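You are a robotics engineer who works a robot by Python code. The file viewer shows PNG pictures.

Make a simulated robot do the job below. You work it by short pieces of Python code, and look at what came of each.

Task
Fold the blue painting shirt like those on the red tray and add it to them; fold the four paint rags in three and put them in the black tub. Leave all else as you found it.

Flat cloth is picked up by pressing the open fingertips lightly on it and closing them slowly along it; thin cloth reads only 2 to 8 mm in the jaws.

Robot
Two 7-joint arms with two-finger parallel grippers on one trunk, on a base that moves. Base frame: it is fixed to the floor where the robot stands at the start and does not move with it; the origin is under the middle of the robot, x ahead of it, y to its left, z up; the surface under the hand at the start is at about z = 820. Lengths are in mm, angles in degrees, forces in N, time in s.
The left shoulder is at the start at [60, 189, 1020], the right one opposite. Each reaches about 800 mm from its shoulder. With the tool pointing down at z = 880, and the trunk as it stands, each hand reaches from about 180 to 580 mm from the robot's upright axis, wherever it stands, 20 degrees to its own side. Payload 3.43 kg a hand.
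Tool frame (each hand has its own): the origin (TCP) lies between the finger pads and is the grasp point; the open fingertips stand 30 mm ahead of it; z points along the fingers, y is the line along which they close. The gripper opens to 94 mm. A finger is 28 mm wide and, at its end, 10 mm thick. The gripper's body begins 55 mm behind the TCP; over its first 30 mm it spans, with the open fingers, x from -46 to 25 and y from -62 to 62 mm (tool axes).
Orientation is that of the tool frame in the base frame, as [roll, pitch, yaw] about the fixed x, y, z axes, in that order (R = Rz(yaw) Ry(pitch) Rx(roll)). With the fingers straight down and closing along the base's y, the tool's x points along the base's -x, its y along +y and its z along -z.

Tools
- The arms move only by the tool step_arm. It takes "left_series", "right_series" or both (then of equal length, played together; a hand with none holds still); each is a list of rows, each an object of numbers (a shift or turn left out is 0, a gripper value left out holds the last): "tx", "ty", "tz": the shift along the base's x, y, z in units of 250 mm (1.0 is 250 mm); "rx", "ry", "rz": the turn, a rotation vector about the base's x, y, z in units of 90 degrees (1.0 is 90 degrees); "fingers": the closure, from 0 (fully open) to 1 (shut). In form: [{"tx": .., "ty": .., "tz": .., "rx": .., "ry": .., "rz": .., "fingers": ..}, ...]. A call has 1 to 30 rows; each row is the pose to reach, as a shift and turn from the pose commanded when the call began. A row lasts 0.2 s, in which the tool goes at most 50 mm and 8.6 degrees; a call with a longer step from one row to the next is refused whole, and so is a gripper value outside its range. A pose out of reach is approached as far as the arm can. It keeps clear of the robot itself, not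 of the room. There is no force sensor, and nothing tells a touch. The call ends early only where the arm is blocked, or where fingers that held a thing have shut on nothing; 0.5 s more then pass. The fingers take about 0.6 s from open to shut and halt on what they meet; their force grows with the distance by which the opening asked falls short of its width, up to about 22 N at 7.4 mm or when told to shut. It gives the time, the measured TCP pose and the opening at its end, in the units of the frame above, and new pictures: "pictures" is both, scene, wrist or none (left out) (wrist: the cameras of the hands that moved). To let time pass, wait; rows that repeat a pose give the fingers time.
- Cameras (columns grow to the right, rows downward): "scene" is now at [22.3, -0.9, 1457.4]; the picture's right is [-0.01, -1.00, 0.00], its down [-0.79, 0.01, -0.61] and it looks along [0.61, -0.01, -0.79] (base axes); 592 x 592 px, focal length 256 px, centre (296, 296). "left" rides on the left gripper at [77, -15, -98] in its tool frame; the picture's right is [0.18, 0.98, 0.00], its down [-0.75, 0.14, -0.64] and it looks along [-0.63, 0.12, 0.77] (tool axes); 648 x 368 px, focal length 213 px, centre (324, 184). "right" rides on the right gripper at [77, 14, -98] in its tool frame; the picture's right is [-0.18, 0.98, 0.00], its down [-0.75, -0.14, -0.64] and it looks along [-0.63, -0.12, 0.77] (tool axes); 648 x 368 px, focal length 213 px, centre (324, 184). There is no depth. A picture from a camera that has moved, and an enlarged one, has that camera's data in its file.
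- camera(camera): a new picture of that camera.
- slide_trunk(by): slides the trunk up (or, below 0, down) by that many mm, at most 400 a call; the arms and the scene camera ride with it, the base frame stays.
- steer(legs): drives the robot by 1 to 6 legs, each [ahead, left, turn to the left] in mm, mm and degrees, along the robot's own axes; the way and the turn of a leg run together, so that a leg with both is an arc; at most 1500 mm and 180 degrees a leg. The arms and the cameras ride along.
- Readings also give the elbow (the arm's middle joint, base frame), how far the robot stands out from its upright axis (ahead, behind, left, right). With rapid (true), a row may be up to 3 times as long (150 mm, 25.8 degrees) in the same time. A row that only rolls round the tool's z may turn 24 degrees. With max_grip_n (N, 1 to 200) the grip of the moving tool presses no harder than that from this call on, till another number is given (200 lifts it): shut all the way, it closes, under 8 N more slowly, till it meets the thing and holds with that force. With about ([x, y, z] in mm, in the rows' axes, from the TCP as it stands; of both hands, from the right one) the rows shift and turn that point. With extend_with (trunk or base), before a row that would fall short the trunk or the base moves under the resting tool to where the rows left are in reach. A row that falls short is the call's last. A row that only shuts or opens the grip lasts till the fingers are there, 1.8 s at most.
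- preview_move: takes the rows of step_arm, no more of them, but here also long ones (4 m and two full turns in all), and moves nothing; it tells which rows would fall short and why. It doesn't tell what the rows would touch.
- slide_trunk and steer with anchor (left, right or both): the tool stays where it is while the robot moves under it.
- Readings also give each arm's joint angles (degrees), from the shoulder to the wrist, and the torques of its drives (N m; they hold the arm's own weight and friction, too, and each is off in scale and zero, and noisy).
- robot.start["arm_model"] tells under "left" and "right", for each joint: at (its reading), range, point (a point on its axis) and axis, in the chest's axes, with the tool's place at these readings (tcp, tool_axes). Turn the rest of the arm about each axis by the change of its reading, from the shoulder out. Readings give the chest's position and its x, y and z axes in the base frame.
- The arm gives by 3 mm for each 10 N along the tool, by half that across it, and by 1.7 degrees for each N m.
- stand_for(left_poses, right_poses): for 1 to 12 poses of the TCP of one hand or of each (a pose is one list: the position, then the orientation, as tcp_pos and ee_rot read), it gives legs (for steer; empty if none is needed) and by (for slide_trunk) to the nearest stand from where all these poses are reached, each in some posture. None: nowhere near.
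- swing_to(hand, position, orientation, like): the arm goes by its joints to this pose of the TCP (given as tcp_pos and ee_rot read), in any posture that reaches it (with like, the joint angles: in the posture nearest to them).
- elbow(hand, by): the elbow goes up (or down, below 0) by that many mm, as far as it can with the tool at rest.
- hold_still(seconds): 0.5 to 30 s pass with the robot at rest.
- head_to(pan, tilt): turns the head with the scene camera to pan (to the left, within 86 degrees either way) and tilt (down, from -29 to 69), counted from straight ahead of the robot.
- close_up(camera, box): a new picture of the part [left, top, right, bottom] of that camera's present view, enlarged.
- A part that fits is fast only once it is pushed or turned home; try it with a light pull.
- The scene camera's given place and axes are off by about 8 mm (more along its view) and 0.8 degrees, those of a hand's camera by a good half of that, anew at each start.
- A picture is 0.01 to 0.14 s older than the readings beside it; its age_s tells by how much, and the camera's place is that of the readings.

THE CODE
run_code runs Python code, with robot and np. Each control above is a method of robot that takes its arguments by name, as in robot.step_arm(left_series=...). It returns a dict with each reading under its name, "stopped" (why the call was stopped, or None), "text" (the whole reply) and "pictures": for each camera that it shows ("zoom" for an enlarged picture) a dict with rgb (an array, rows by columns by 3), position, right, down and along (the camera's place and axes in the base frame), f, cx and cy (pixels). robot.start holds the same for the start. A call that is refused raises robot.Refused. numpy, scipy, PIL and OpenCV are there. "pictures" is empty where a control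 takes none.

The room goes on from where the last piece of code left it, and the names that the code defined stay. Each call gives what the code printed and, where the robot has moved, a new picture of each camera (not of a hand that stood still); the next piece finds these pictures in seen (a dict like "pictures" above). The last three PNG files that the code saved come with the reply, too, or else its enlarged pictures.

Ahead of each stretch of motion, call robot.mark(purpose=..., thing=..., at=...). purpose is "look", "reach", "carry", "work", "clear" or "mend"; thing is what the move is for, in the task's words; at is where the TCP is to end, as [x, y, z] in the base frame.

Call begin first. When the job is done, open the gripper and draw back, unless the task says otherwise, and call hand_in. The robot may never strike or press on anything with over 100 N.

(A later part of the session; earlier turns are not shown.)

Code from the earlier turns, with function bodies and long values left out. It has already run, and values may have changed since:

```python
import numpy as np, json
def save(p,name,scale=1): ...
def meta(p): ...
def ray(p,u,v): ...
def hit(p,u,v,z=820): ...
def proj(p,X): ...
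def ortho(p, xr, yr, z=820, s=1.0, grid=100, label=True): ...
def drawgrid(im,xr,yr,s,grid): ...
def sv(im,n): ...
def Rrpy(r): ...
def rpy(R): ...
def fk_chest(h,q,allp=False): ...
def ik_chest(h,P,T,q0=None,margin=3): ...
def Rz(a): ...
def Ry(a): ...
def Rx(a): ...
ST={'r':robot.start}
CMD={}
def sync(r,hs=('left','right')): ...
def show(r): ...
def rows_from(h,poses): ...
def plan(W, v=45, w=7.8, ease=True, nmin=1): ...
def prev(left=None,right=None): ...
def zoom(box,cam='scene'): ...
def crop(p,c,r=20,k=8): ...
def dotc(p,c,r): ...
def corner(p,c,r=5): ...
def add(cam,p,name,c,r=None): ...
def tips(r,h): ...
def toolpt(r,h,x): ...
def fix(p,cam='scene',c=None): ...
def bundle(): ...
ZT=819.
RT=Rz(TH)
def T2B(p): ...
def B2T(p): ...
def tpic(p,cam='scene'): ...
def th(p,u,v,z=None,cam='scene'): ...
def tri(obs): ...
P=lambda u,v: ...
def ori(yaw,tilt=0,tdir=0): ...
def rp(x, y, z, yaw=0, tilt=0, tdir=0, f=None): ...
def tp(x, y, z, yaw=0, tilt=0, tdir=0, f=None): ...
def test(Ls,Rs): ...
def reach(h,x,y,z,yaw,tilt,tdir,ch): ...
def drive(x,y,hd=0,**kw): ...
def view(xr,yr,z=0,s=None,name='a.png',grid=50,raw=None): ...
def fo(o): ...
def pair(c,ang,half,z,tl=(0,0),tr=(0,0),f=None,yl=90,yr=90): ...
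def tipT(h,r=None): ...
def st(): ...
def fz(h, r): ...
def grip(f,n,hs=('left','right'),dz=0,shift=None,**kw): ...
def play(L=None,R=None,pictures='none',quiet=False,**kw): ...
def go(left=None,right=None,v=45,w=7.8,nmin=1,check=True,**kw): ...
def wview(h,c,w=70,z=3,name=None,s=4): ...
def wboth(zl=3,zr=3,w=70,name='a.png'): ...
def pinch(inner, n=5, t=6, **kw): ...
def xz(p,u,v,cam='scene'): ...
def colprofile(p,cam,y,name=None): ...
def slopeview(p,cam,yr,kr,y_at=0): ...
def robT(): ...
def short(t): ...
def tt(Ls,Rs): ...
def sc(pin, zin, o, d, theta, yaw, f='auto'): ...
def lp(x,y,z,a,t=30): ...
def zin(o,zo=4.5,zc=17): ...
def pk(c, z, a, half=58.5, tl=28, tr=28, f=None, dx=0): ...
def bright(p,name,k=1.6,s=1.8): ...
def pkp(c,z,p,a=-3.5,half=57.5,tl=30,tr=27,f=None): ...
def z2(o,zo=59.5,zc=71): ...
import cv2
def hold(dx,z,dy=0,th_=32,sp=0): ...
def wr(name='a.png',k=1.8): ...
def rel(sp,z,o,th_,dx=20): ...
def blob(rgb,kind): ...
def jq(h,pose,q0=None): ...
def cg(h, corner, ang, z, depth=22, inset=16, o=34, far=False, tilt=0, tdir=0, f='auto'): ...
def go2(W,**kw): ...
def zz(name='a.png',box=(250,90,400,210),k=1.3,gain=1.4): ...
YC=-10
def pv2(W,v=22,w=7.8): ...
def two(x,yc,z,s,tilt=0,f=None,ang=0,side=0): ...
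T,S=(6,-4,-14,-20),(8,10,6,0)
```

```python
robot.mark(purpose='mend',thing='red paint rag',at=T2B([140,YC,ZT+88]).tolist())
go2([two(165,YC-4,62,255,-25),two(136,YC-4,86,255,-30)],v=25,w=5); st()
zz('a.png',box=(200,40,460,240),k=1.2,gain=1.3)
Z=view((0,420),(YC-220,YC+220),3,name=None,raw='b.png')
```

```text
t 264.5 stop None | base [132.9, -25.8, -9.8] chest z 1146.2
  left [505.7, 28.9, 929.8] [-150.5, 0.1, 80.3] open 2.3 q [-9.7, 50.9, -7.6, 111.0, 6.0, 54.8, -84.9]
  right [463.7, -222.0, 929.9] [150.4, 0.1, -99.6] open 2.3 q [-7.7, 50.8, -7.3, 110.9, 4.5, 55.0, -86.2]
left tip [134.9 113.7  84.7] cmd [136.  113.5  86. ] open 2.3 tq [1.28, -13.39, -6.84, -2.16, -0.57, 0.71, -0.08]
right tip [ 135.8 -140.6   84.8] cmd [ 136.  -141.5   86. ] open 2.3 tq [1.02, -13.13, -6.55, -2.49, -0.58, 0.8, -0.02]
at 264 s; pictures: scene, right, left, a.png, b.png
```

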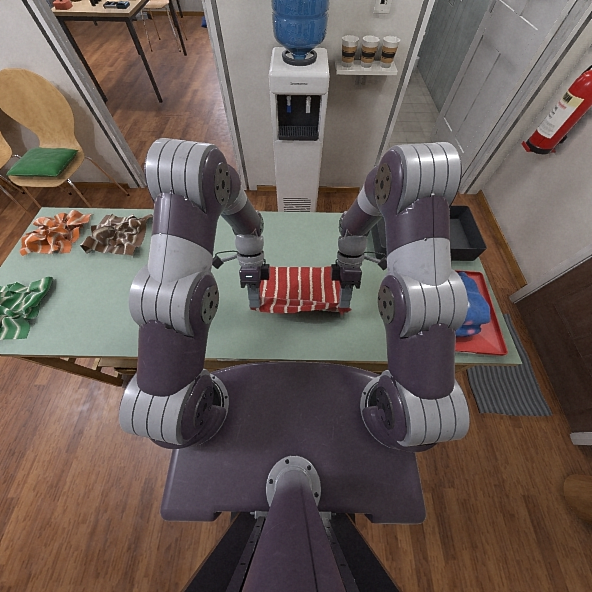

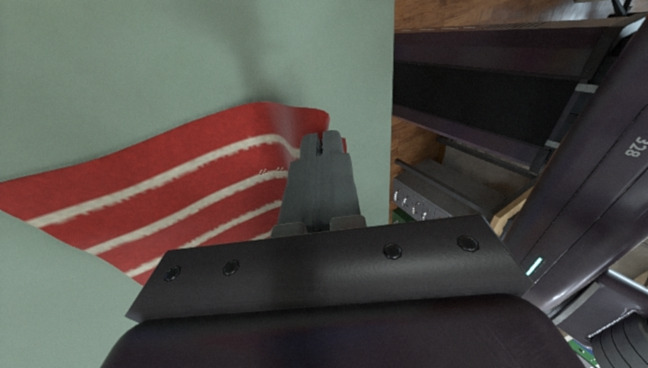

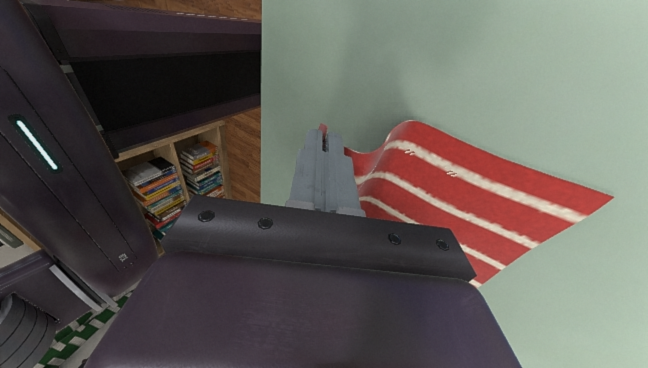

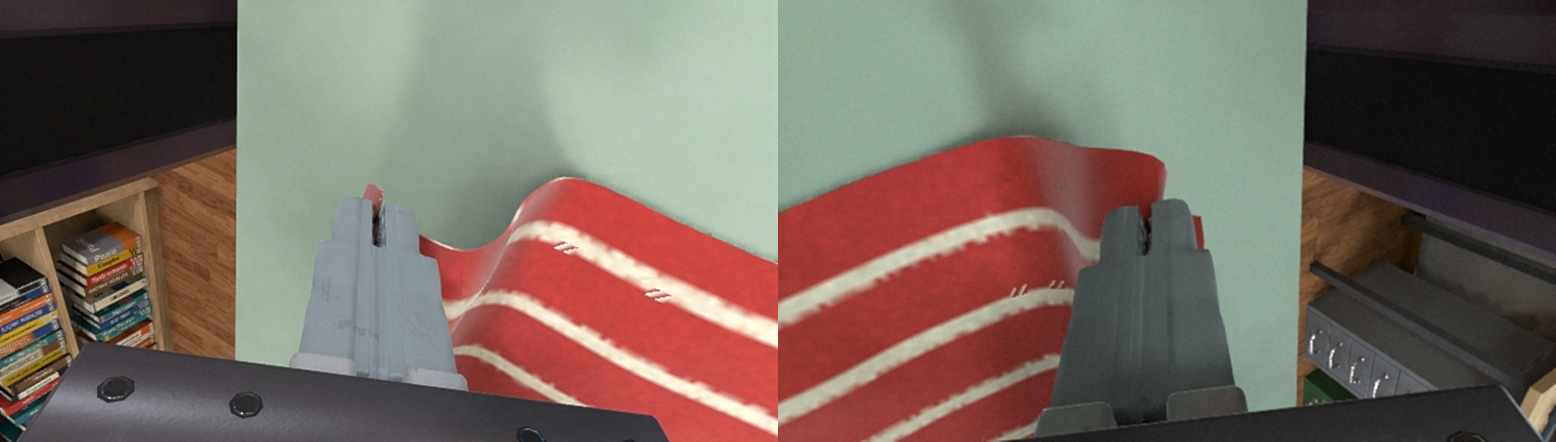

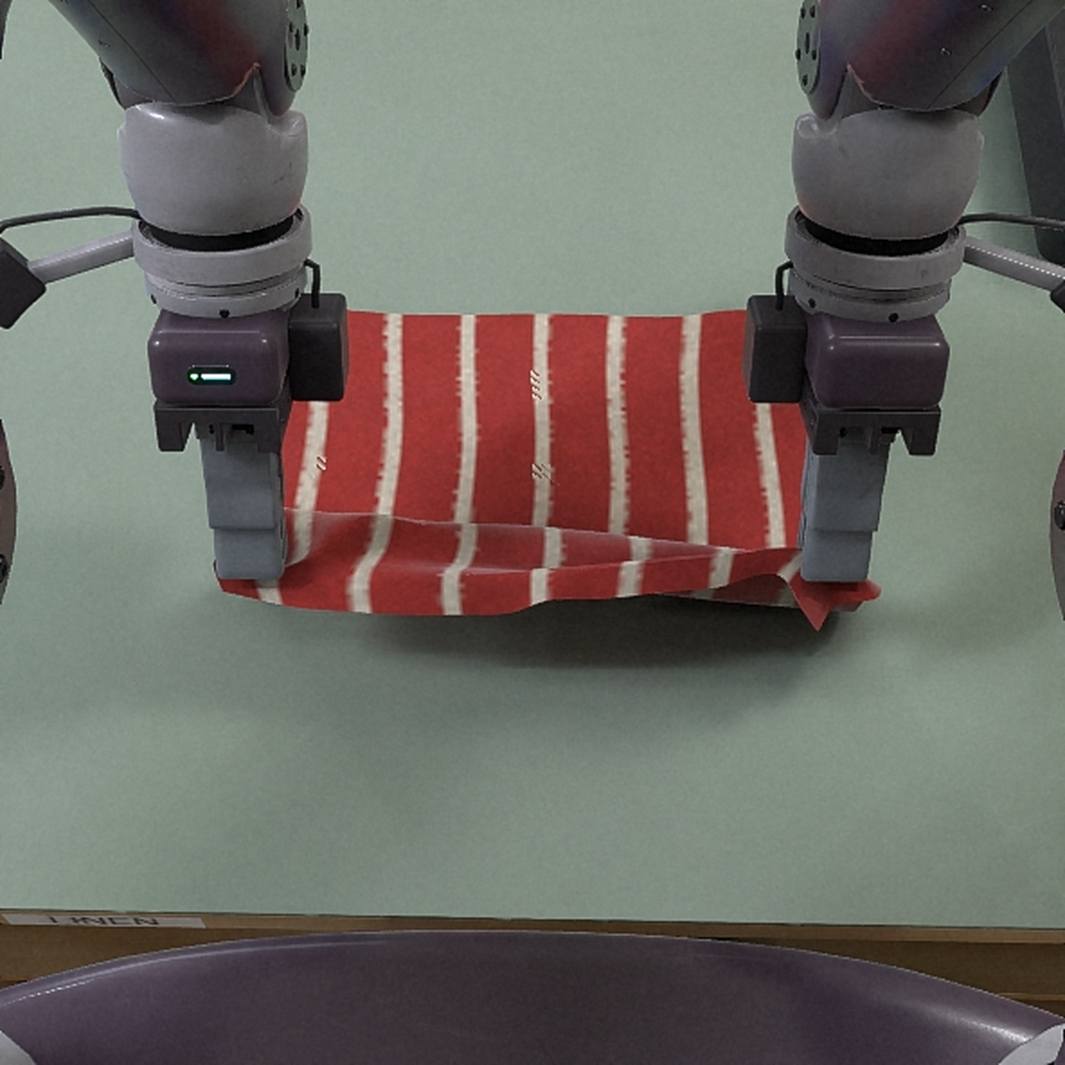

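```python
def sideview(h,y,xr,zr=(-10,110),s=5):
    q=tpic(robot.camera(camera=h)['pictures'][h],h)
    xs=np.arange(xr[0],xr[1],1/s); zs=np.arange(zr[1],zr[0],-1/s); X,Zz=np.meshgrid(xs,zs)
    uv=proj(q,np.stack([X.ravel(),np.full(X.size,y),Zz.ravel()+ZT],1)).reshape(X.shape+(2,)).astype(np.float32)
    im=cv2.remap(q['rgb'],uv[...,0],uv[...,1],cv2.INTER_CUBIC)
    for x in range(int(np.ceil(xr[0]/25))*25,xr[1],25):
        u=int((x-xr[0])*s); cv2.line(im,(u,0),(u,im.shape[0]),(200,200,200),1); cv2.putText(im,str(x),(u+2,12),0,0.45,(255,255,0),1)
    for z in range(0,zr[1],25):
        v=int((zr[1]-z)*s); cv2.line(im,(0,v),(im.shape[1],v),(200,200,200),1); cv2.putText(im,str(z),(2,v-2),0,0.45,(255,255,0),1)
    return im
sv(np.vstack([sideview('left',130,(90,340),s=4.5),sideview('right',-160,(90,340),s=4.5)]),'a.png')
p=zoom((240,255,360,335)); save(p,'b.png',1.8)
```

```text
at 264 s; pictures: a.png, b.png
```

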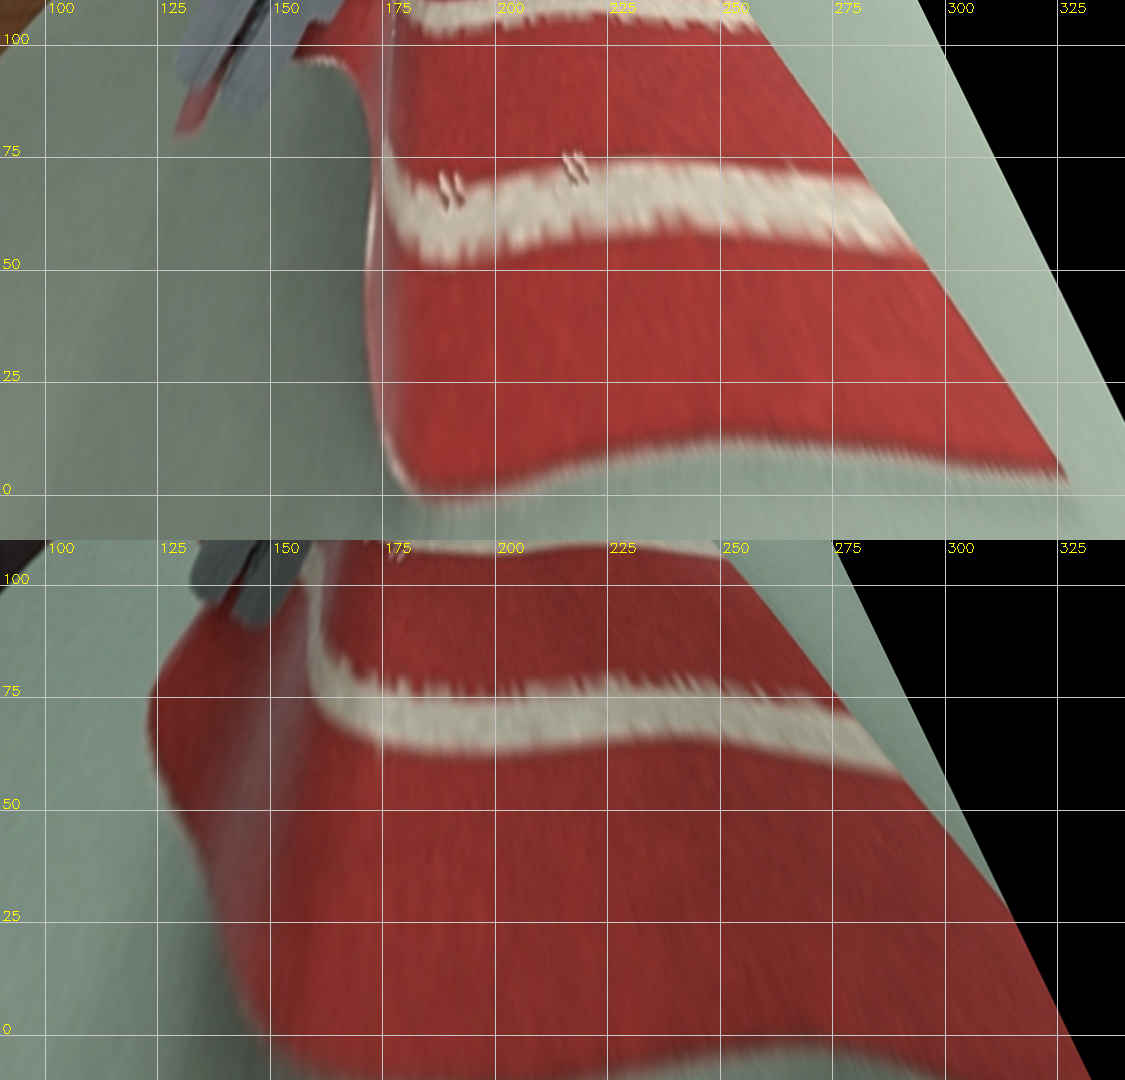

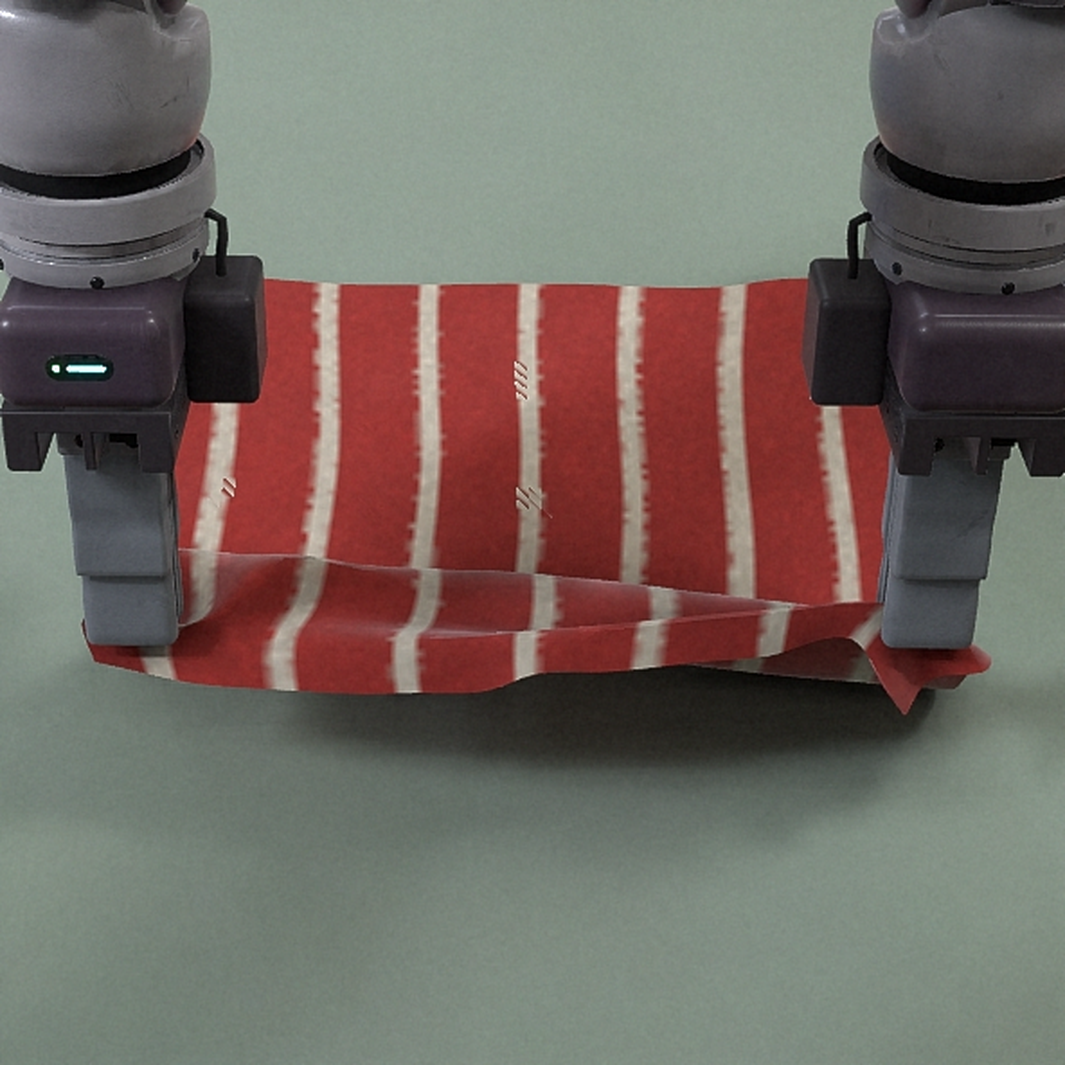

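```python
robot.mark(purpose='work',thing='red paint rag',at=T2B([290,YC,ZT+172]).tolist())
go2([two(165,YC,170,254,-5),two(175,YC,255,254,12),two(160,YC,285,254,15)],v=40,w=7,quiet=True)
go2([two(215,YC,252,254,15),two(290,YC,172,254,12)],v=28); st()
Z=view((80,420),(YC-200,YC+200),3,name='a.png',raw='b.png')
sv(np.vstack([sideview('left',138,(140,390),s=4),sideview('right',-158,(140,390),s=4)]),'c.png')
```

```text
t 269.1 stop None | base [132.9, -25.8, -9.8] chest z 1149.4
  left [637.5, 9.9, 1019.8] [167.9, -0.1, 80.2] open 2.3 q [-9.6, 35.1, -8.3, 113.0, -4.4, 28.2, -76.6]
  right [595.3, -239.3, 1020.2] [-168.0, 0.1, -99.6] open 2.3 q [-8.6, 34.9, -7.9, 112.6, -3.4, 28.4, -78.8]
left tip [289.1 117.3 171.5] cmd [290. 117. 172.] open 2.3 tq [0.86, -12.69, -7.5, -4.12, -0.31, -0.26, -0.05]
right tip [ 289.5 -135.4  171.9] cmd [ 290. -137.  172.] open 2.3 tq [1.31, -12.16, -7.2, -4.16, -0.23, -0.05, 0.01]
at 270 s; pictures: scene, right, left, a.png, b.png, c.png
```

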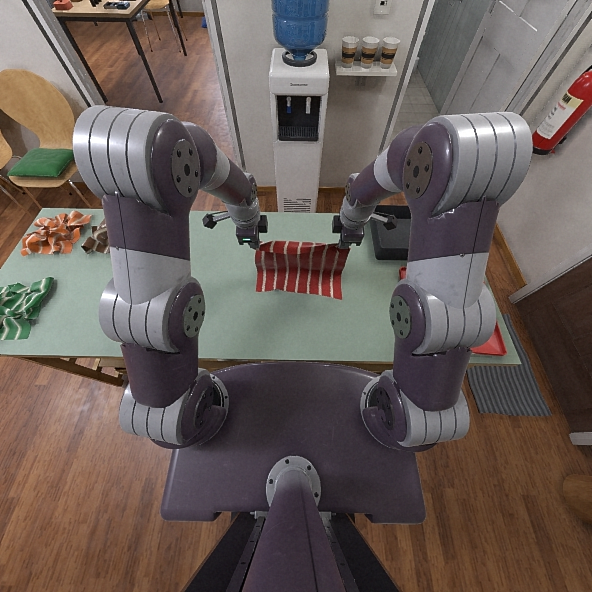

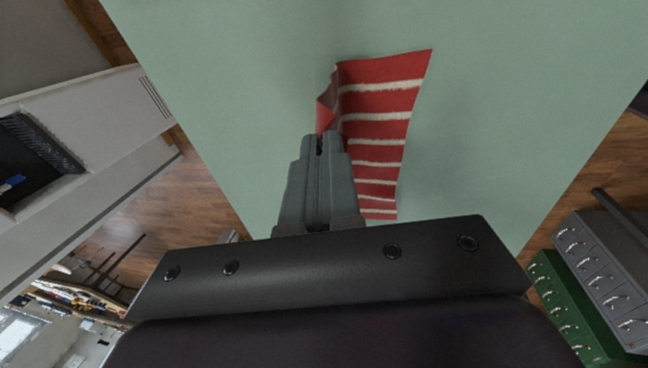

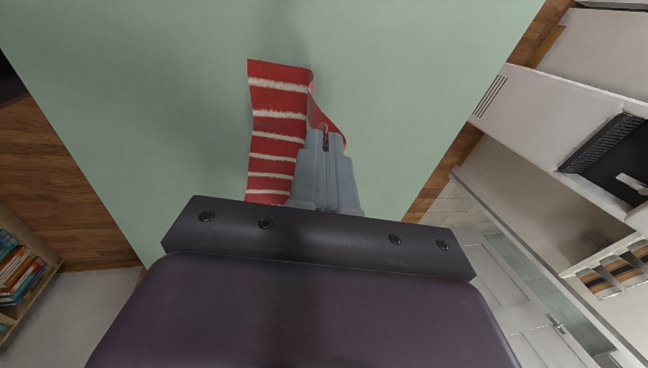

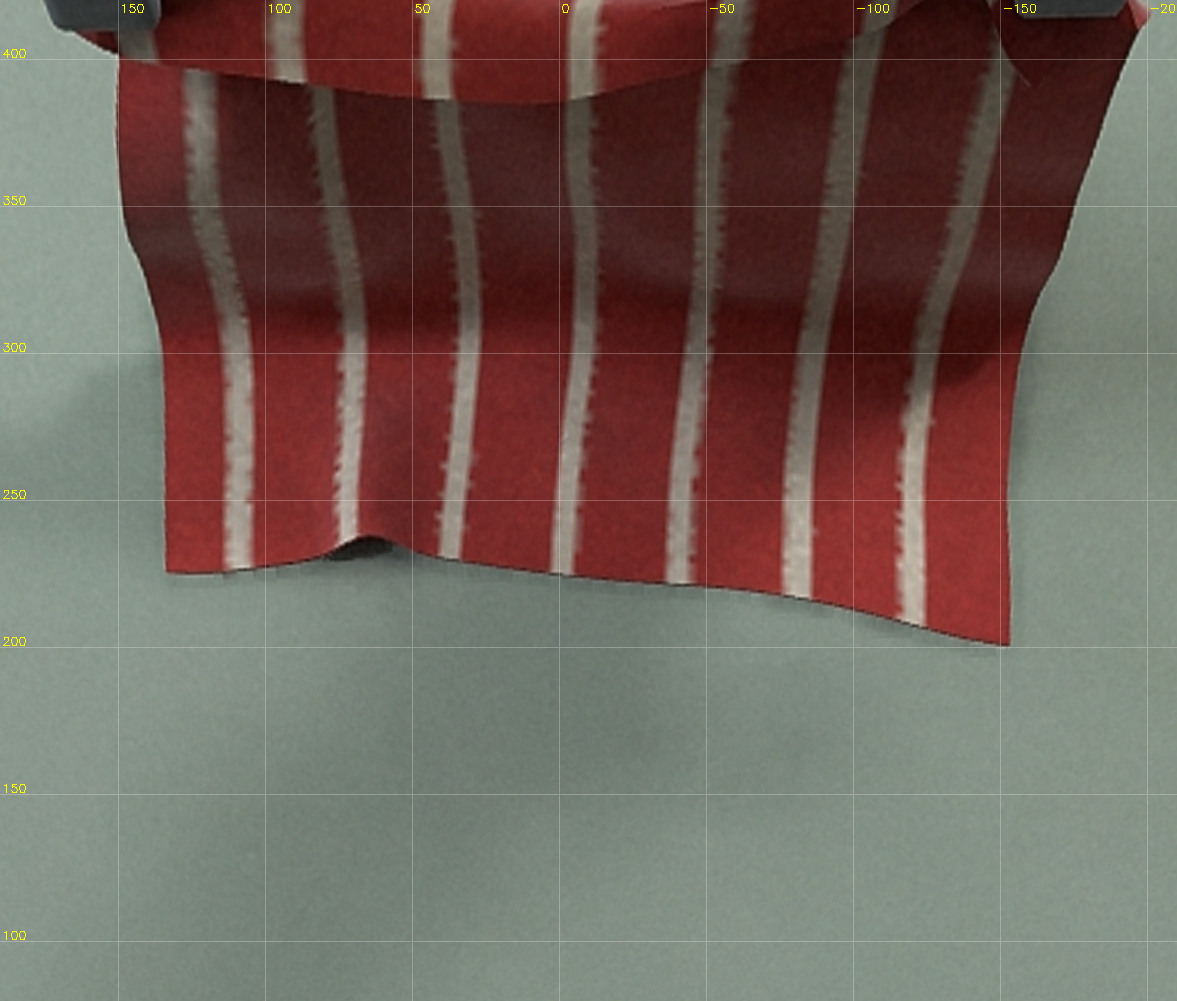

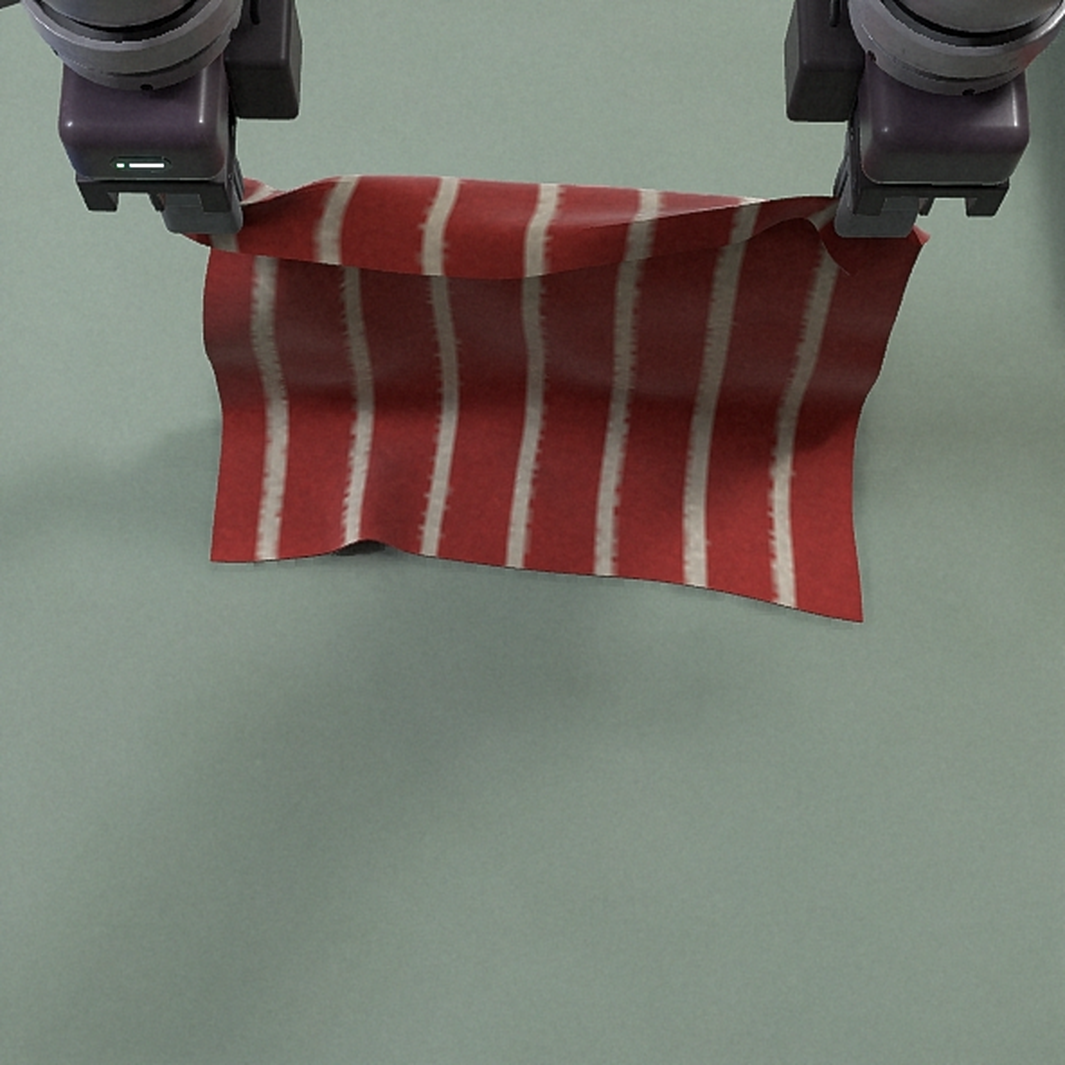

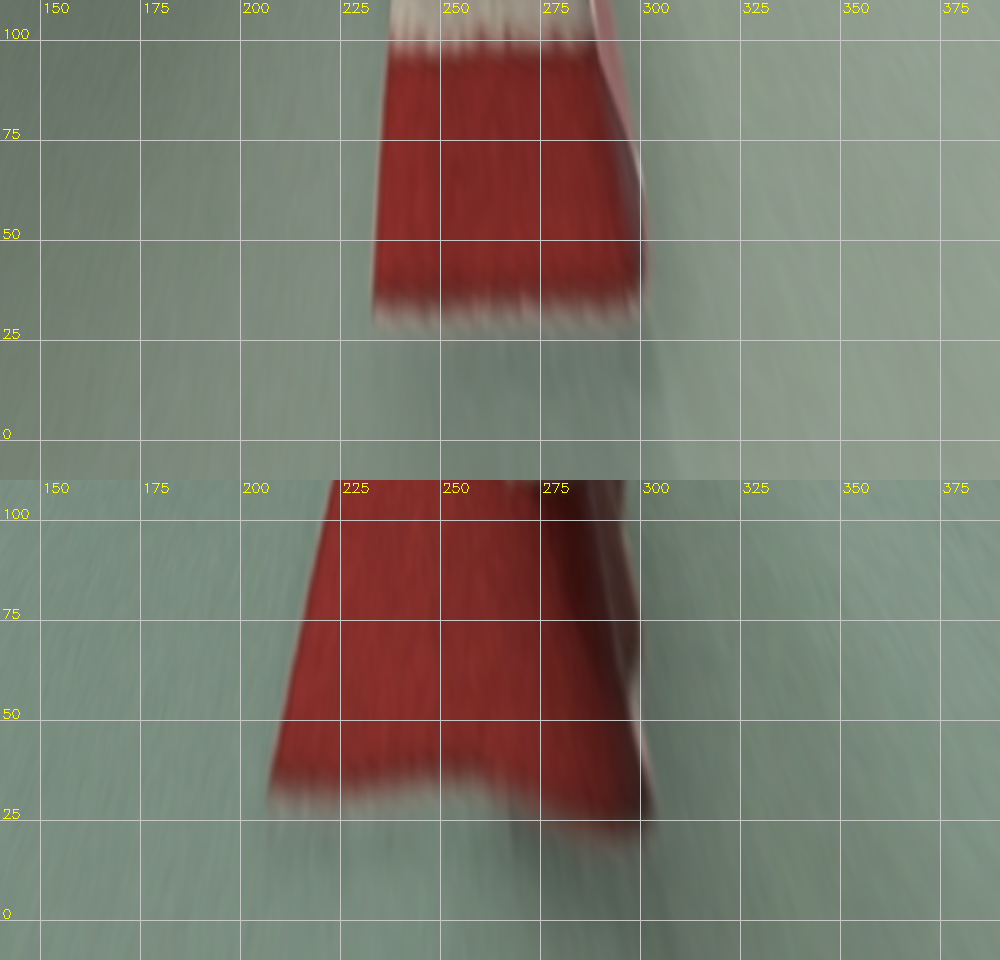

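```python
def lr(L,R,tilt=0,ang=0,f=None):
    return (tp(L[0],L[1],L[2],ang-90,tilt,ang,f),tp(R[0],R[1],R[2],ang+90,tilt,ang,f))
robot.mark(purpose='work',thing='red paint rag',at=T2B([150,YC+10,ZT+10]).tolist())
go2([lr((304,116,157),(284,-137,179),12,-3)],v=15,quiet=True)
go2([lr((297,116,134),(276,-137,155),10,-3),lr((215,120,52),(190,-134,60),3,-3),lr((160,122,12),(135,-132,12),0,-3)],v=28); st()
Z=view((60,380),(YC-200,YC+200),4,name='a.png',raw='b.png')
wr('c.png')
```

```text
t 273.4 stop None | base [132.9, -25.8, -9.8] chest z 1149.5
  left [516.5, 35.8, 862.7] [179.5, 0.1, 77.2] open 2.6 q [-11.1, 44.4, 7.1, 123.9, 0.8, 4.1, -82.7]
  right [449.2, -209.8, 861.6] [-179.7, 0.0, -102.7] open 2.3 q [-12.6, 41.0, 12.1, 126.0, -8.5, 0.5, -66.2]
left tip [159.4 122.3  13.7] cmd [160. 122.  12.] open 2.6 tq [1.05, -10.82, -5.17, -0.69, 0.07, 0.3, -0.1]
right tip [ 134.4 -131.1   12.6] cmd [ 135. -132.   12.] open 2.3 tq [0.65, -10.8, -5.08, -0.21, 0.15, 0.45, -0.07]
at 274 s; pictures: scene, right, left, a.png, b.png, c.png
```

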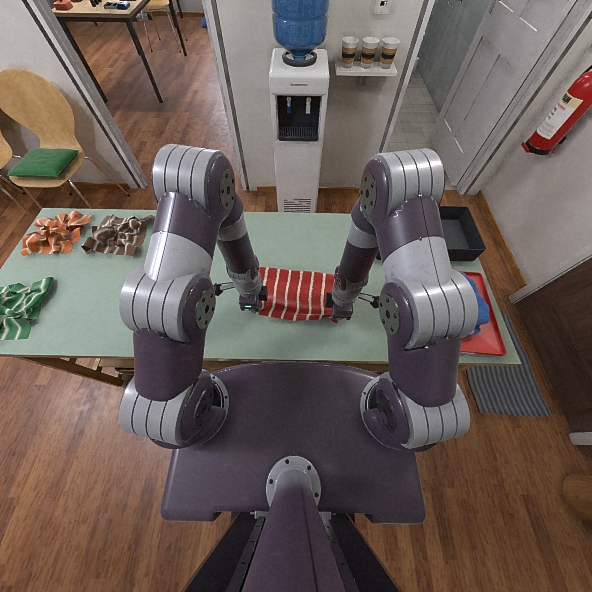

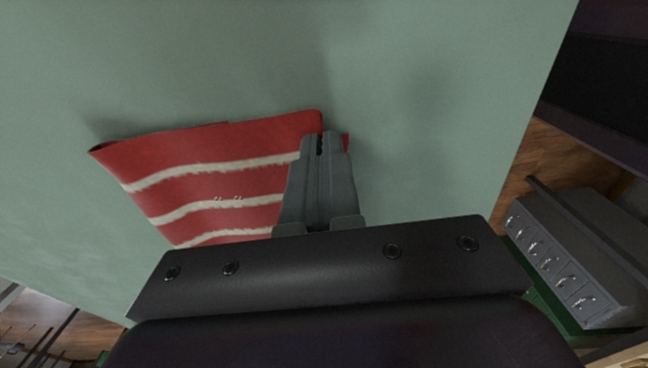

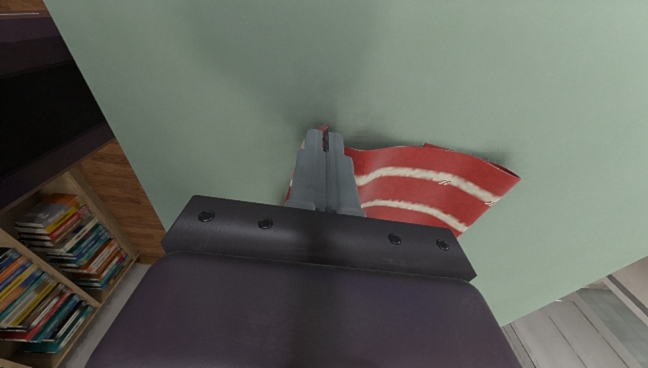

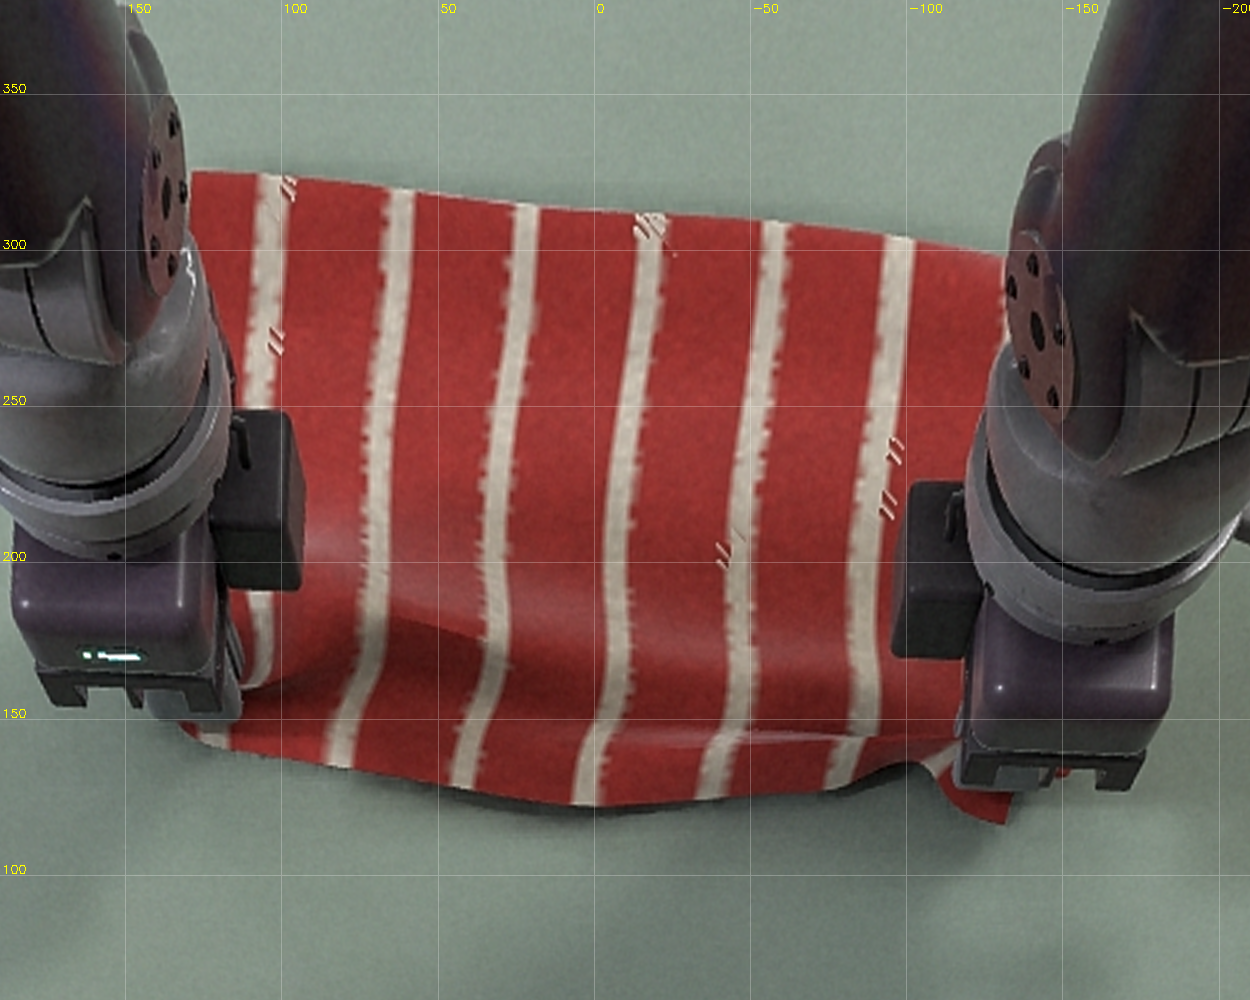

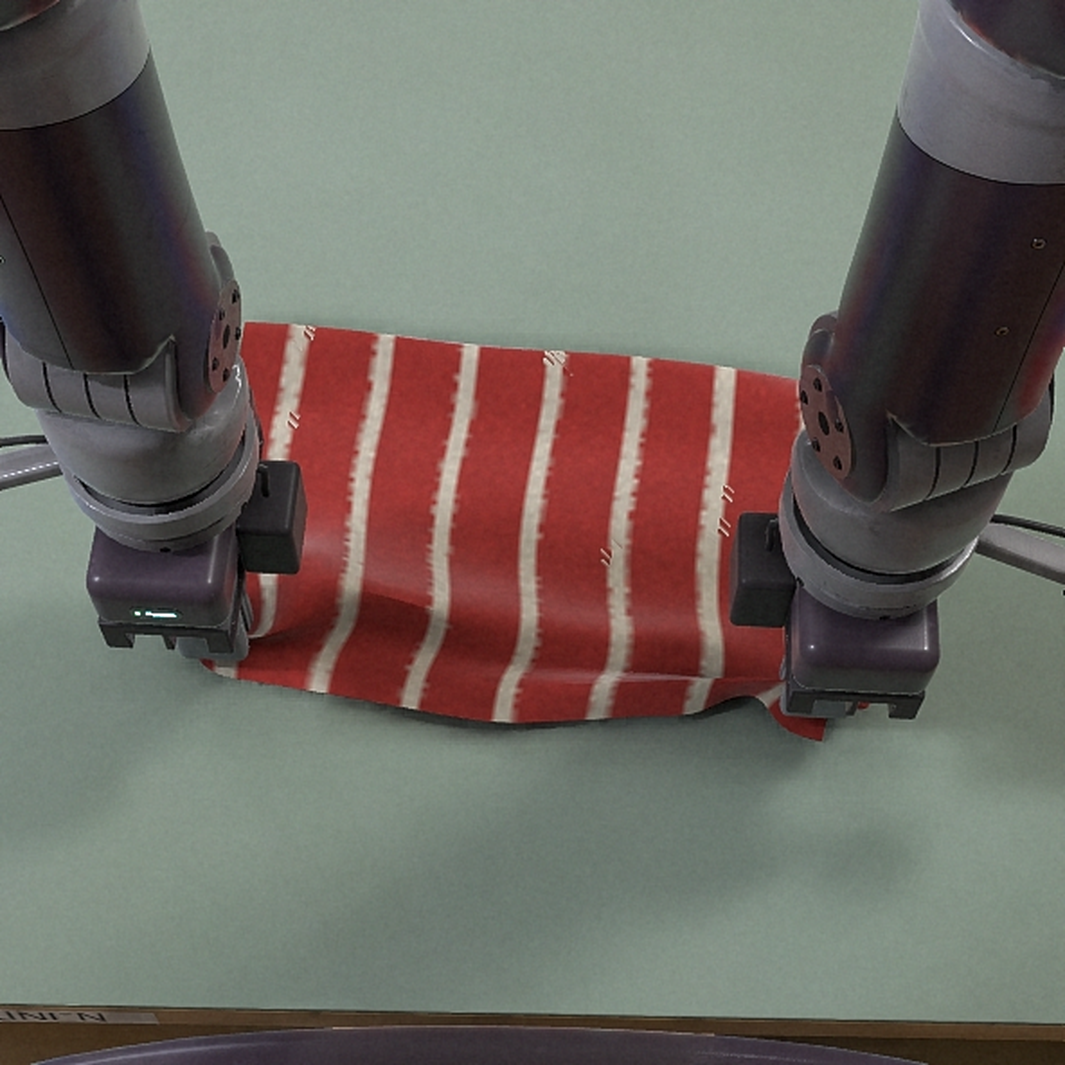

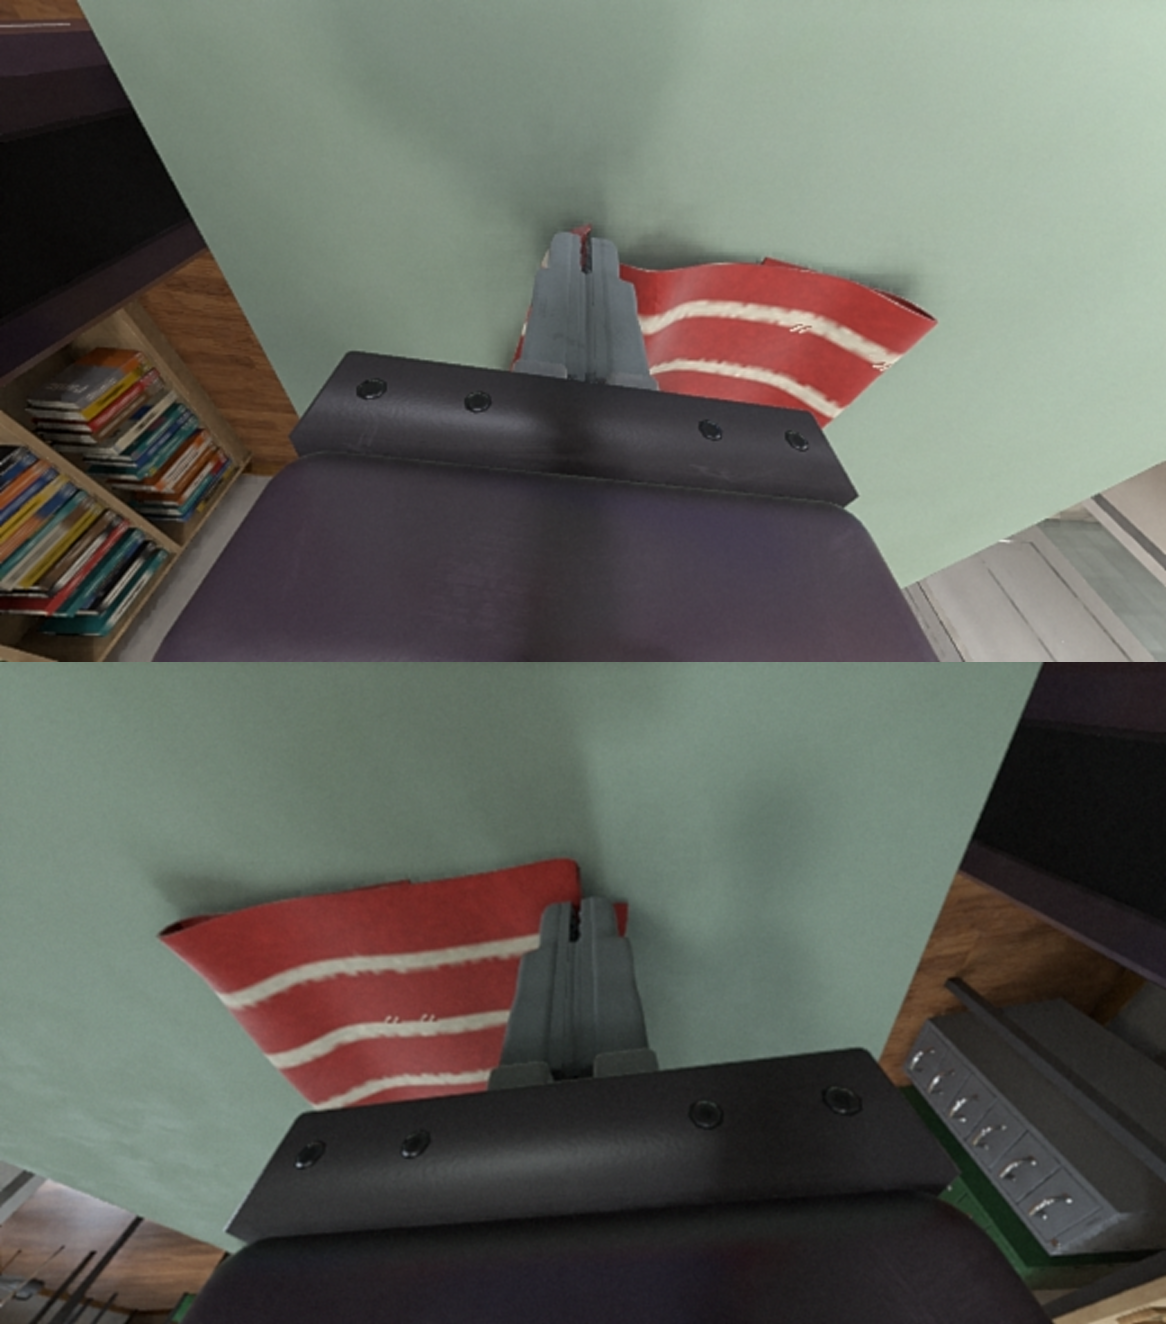

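```python
robot.mark(purpose='clear',thing='red paint rag',at=T2B([135,YC,ZT+30]).tolist())
go2([lr((155,123,9),(130,-132,9),0,-3,fo(14)),lr((143,124,12),(118,-131,12),0,-3,fo(44))],v=7,quiet=True)
robot.mark(purpose='reach',thing='red paint rag',at=T2B([232,YC,ZT+45]).tolist())
go([tp(150,124,45,-80),tp(195,118,60,-45),tp(240,108,55,-5)],[tp(125,-131,45,74),tp(170,-131,60,37),tp(216,-130,55,-5)],v=40,w=8.2); st()
Z=view((60,380),(YC-200,YC+200),4,name='a.png')
wboth(5,5,w=125,name='b.png')
```

```text
t 278.4 stop None | base [132.9, -25.8, -9.8] chest z 1148.0
  left [592.9, 8.9, 903.9] [179.8, 0.1, 165.5] open 43.6 q [-10.9, 47.9, -3.2, 111.4, -0.6, 23.8, 6.8]
  right [529.2, -222.8, 904.6] [-179.9, -0.1, 165.2] open 44.2 q [-10.0, 38.4, 10.9, 109.4, -0.2, 21.4, 15.1]
left tip [239.1 108.9  54.9] cmd [240. 108.  55.] open 43.6 tq [0.12, -14.45, -7.66, -2.99, 0.1, 0.03, -0.11]
right tip [ 215.2 -130.4   55.6] cmd [ 216. -130.   55.] open 44.2 tq [0.53, -12.37, -7.15, -2.78, 0.12, 0.14, -0.1]
at 278 s; pictures: scene, right, left, a.png, b.png
```

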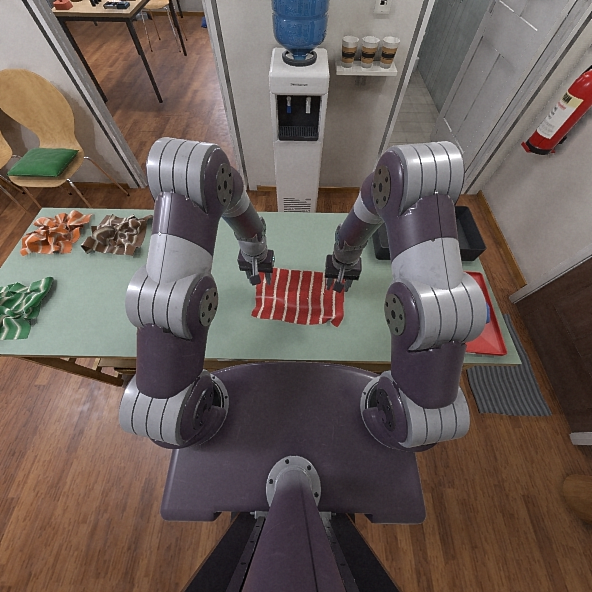

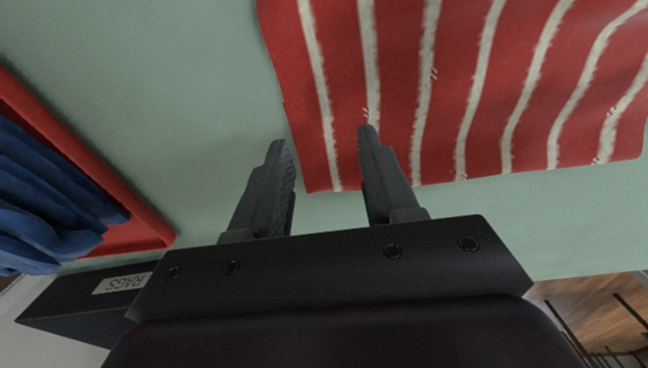

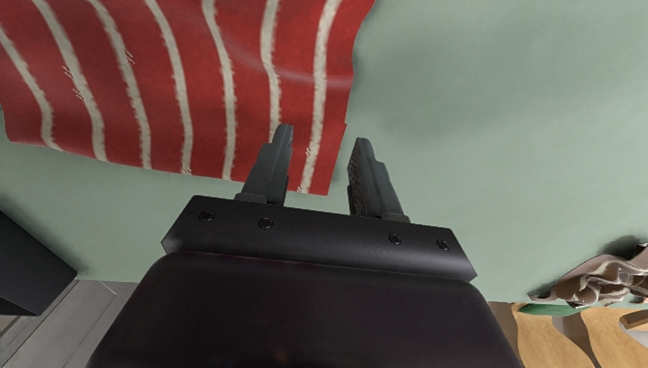

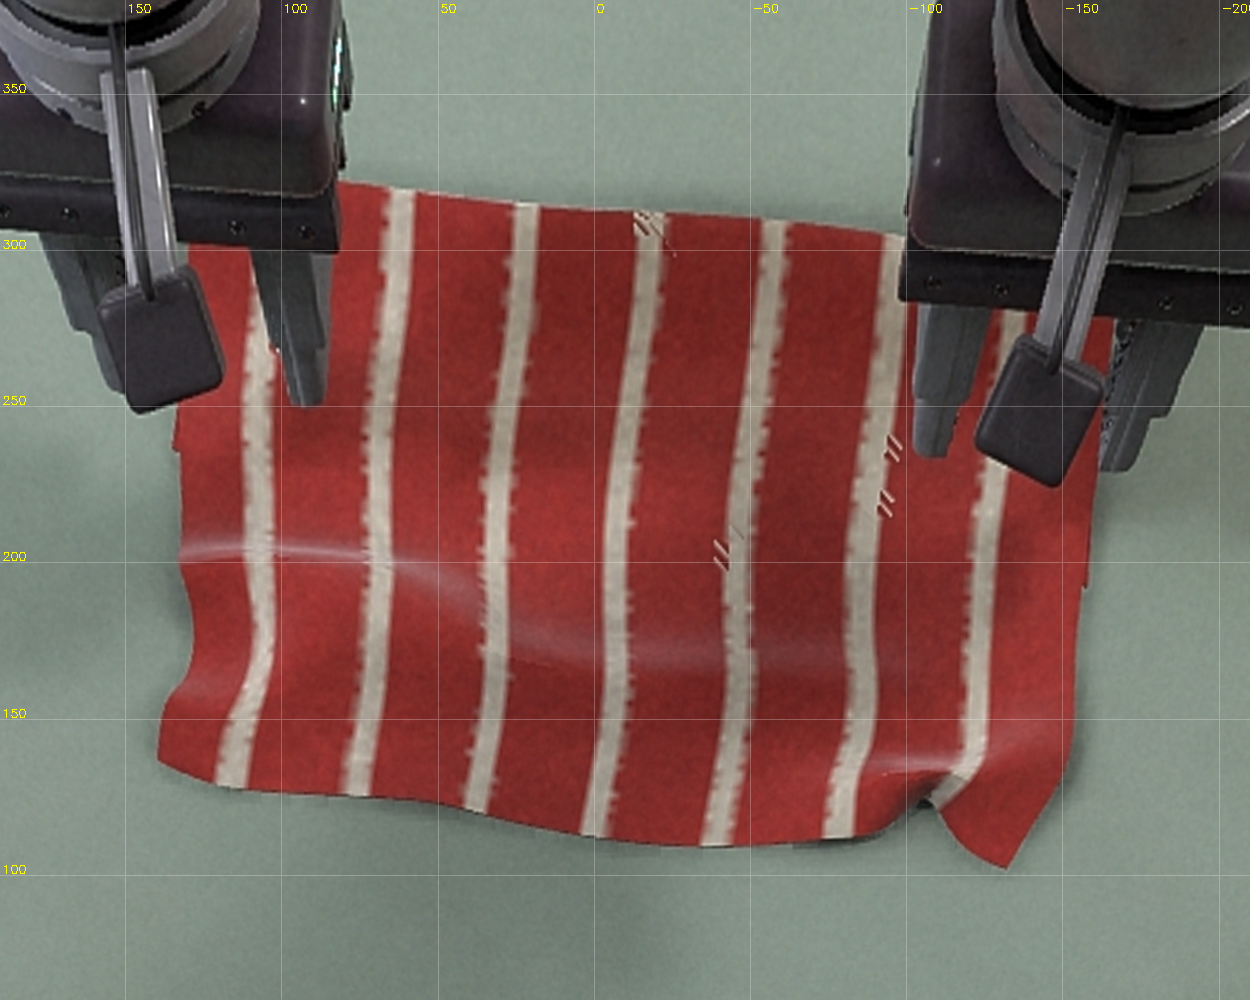

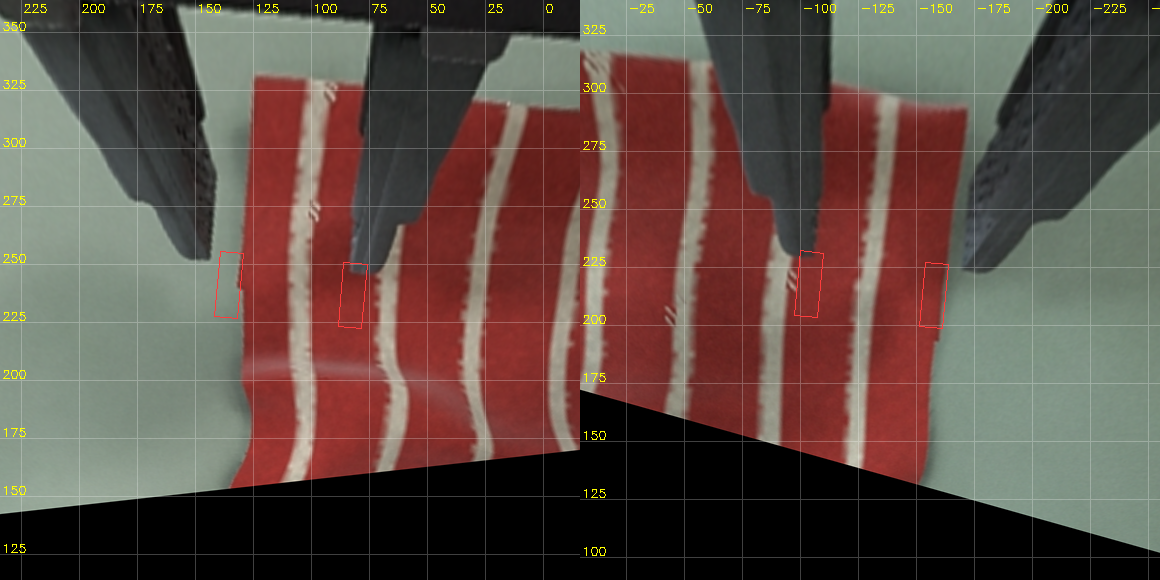

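```python
def ridge(dirs=None,oend=14,n=6,lag=1,**kw):
    # slow symmetric close on the cloth; dirs: hand -> table direction in which the hand follows the inner finger
    D={}
    for h in ('left','right'):
        P,R,f0=CMD[h]; o=ST['r'][h+'_opening']; s=np.zeros(3)
        if dirs: s=RT@np.array([dirs[h][0],dirs[h][1],0.])*(o-oend)/2
        D[h]=[(P+s*np.clip((i+1-lag)/n,0,1),R,f0+(fo(oend)-f0)*min((i+1)/n,1)) for i in range(n+(lag if dirs else 0))]
    return play(D['left'],D['right'],**kw)
GL,GR=(246,102),(213,-131)
robot.mark(purpose='reach',thing='red paint rag',at=tp(GL[0],GL[1],3)[0].tolist())
go([tp(*GL,16,-6),tp(*GL,3.2,-6)],[tp(*GR,16,-6),tp(*GR,3.2,-6)],v=16,quiet=True); st()
ridge({'left':(-0.105,-0.995),'right':(0.105,0.995)}); st()
zz()
```

```text
left tip [245.7 102.7   5.3] cmd [246.  102.    3.2] open 43.6 tq [0.09, -12.62, -6.04, -1.78, 0.01, 0.01, -0.04]
right tip [ 213.4 -131.     5.4] cmd [ 213.  -131.     3.2] open 44.2 tq [0.12, -11.03, -5.37, -1.34, 0.04, 0.24, 0.0]
SHORT/STOPPED time_s: 282.5
left_tcp_pos: [594.8, -12.1, 855.0]
left_ee_rot: [179.9, -0.3, 164.4]
left_opening: 14.9
left_joint angles: [-13.5, 55.4, -1.1, 105.3, -0.3, 20.5, 8.1]
left_joint torques: [0.48, -13.99, -6.99, -2.57, 0.15, -0.18, -0.11]
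left_elbow: [478.1, 38.1, 1303.0]
right_tcp_pos: [530.4, -209.9, 855.0]
right_ee_rot: [-179.7, 0.2, 164.5]
right_opening: 12.9
right_joint angles: [-12.2, 45.2, 13.7, 105.5, -1.4, 15.4, 19.1]
right_joint torques: [0.15, -13.15, -6.56, -1.78, 0.17, -0.05, -0.05]
right_elbow: [422.0, -211.9, 1313.0]
left joints allow a turn about the tool's z of: [180.0, -160.0]
right joints allow a turn about the tool's z of: [150.0, -190.0]
trunk travel left (down, up): [-720.0, 270.0]
robot x, y, heading: [132.9, -25.8, -9.8]
stands out: [500.0, 250.0, 270.0, 270.0]
chest position: [131.3, -27.2, 1147.9]
chest axes: [[0.9851, -0.1719, -0.002], [0.1719, 0.9851, 0.0001], [0.0019, -0.0004, 1.0]]
head pan, tilt: [-0.1, 60.0]
stopped in row 7 (left hand): the held thing left the tool; the commanded pose is now the measured one
Traceback (most recent call last):
  File "code112", line 12, in <module>
    ridge({'left':(-0.105,-0.995),'right':(0.105,0.995)}); st()
    ~~~~~^^^^^^^^^^^^^^^^^^^^^^^^^^^^^^^^^^^^^^^^^^^^^^^^
  File "code112", line 8, in ridge
    return play(D['left'],D['right'],**kw)
  File "code24", line 20, in play
    print('SHORT/STOPPED',r['text']); sync(r,[h for h,S in (('left',L),('right',R)) if S is not None]); raise RuntimeError('short')
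                                                                                                        ^^^^^^^^^^^^^^^^^^^^^^^^^^^
RuntimeError: short
at 282 s; pictures: scene, right, left
```

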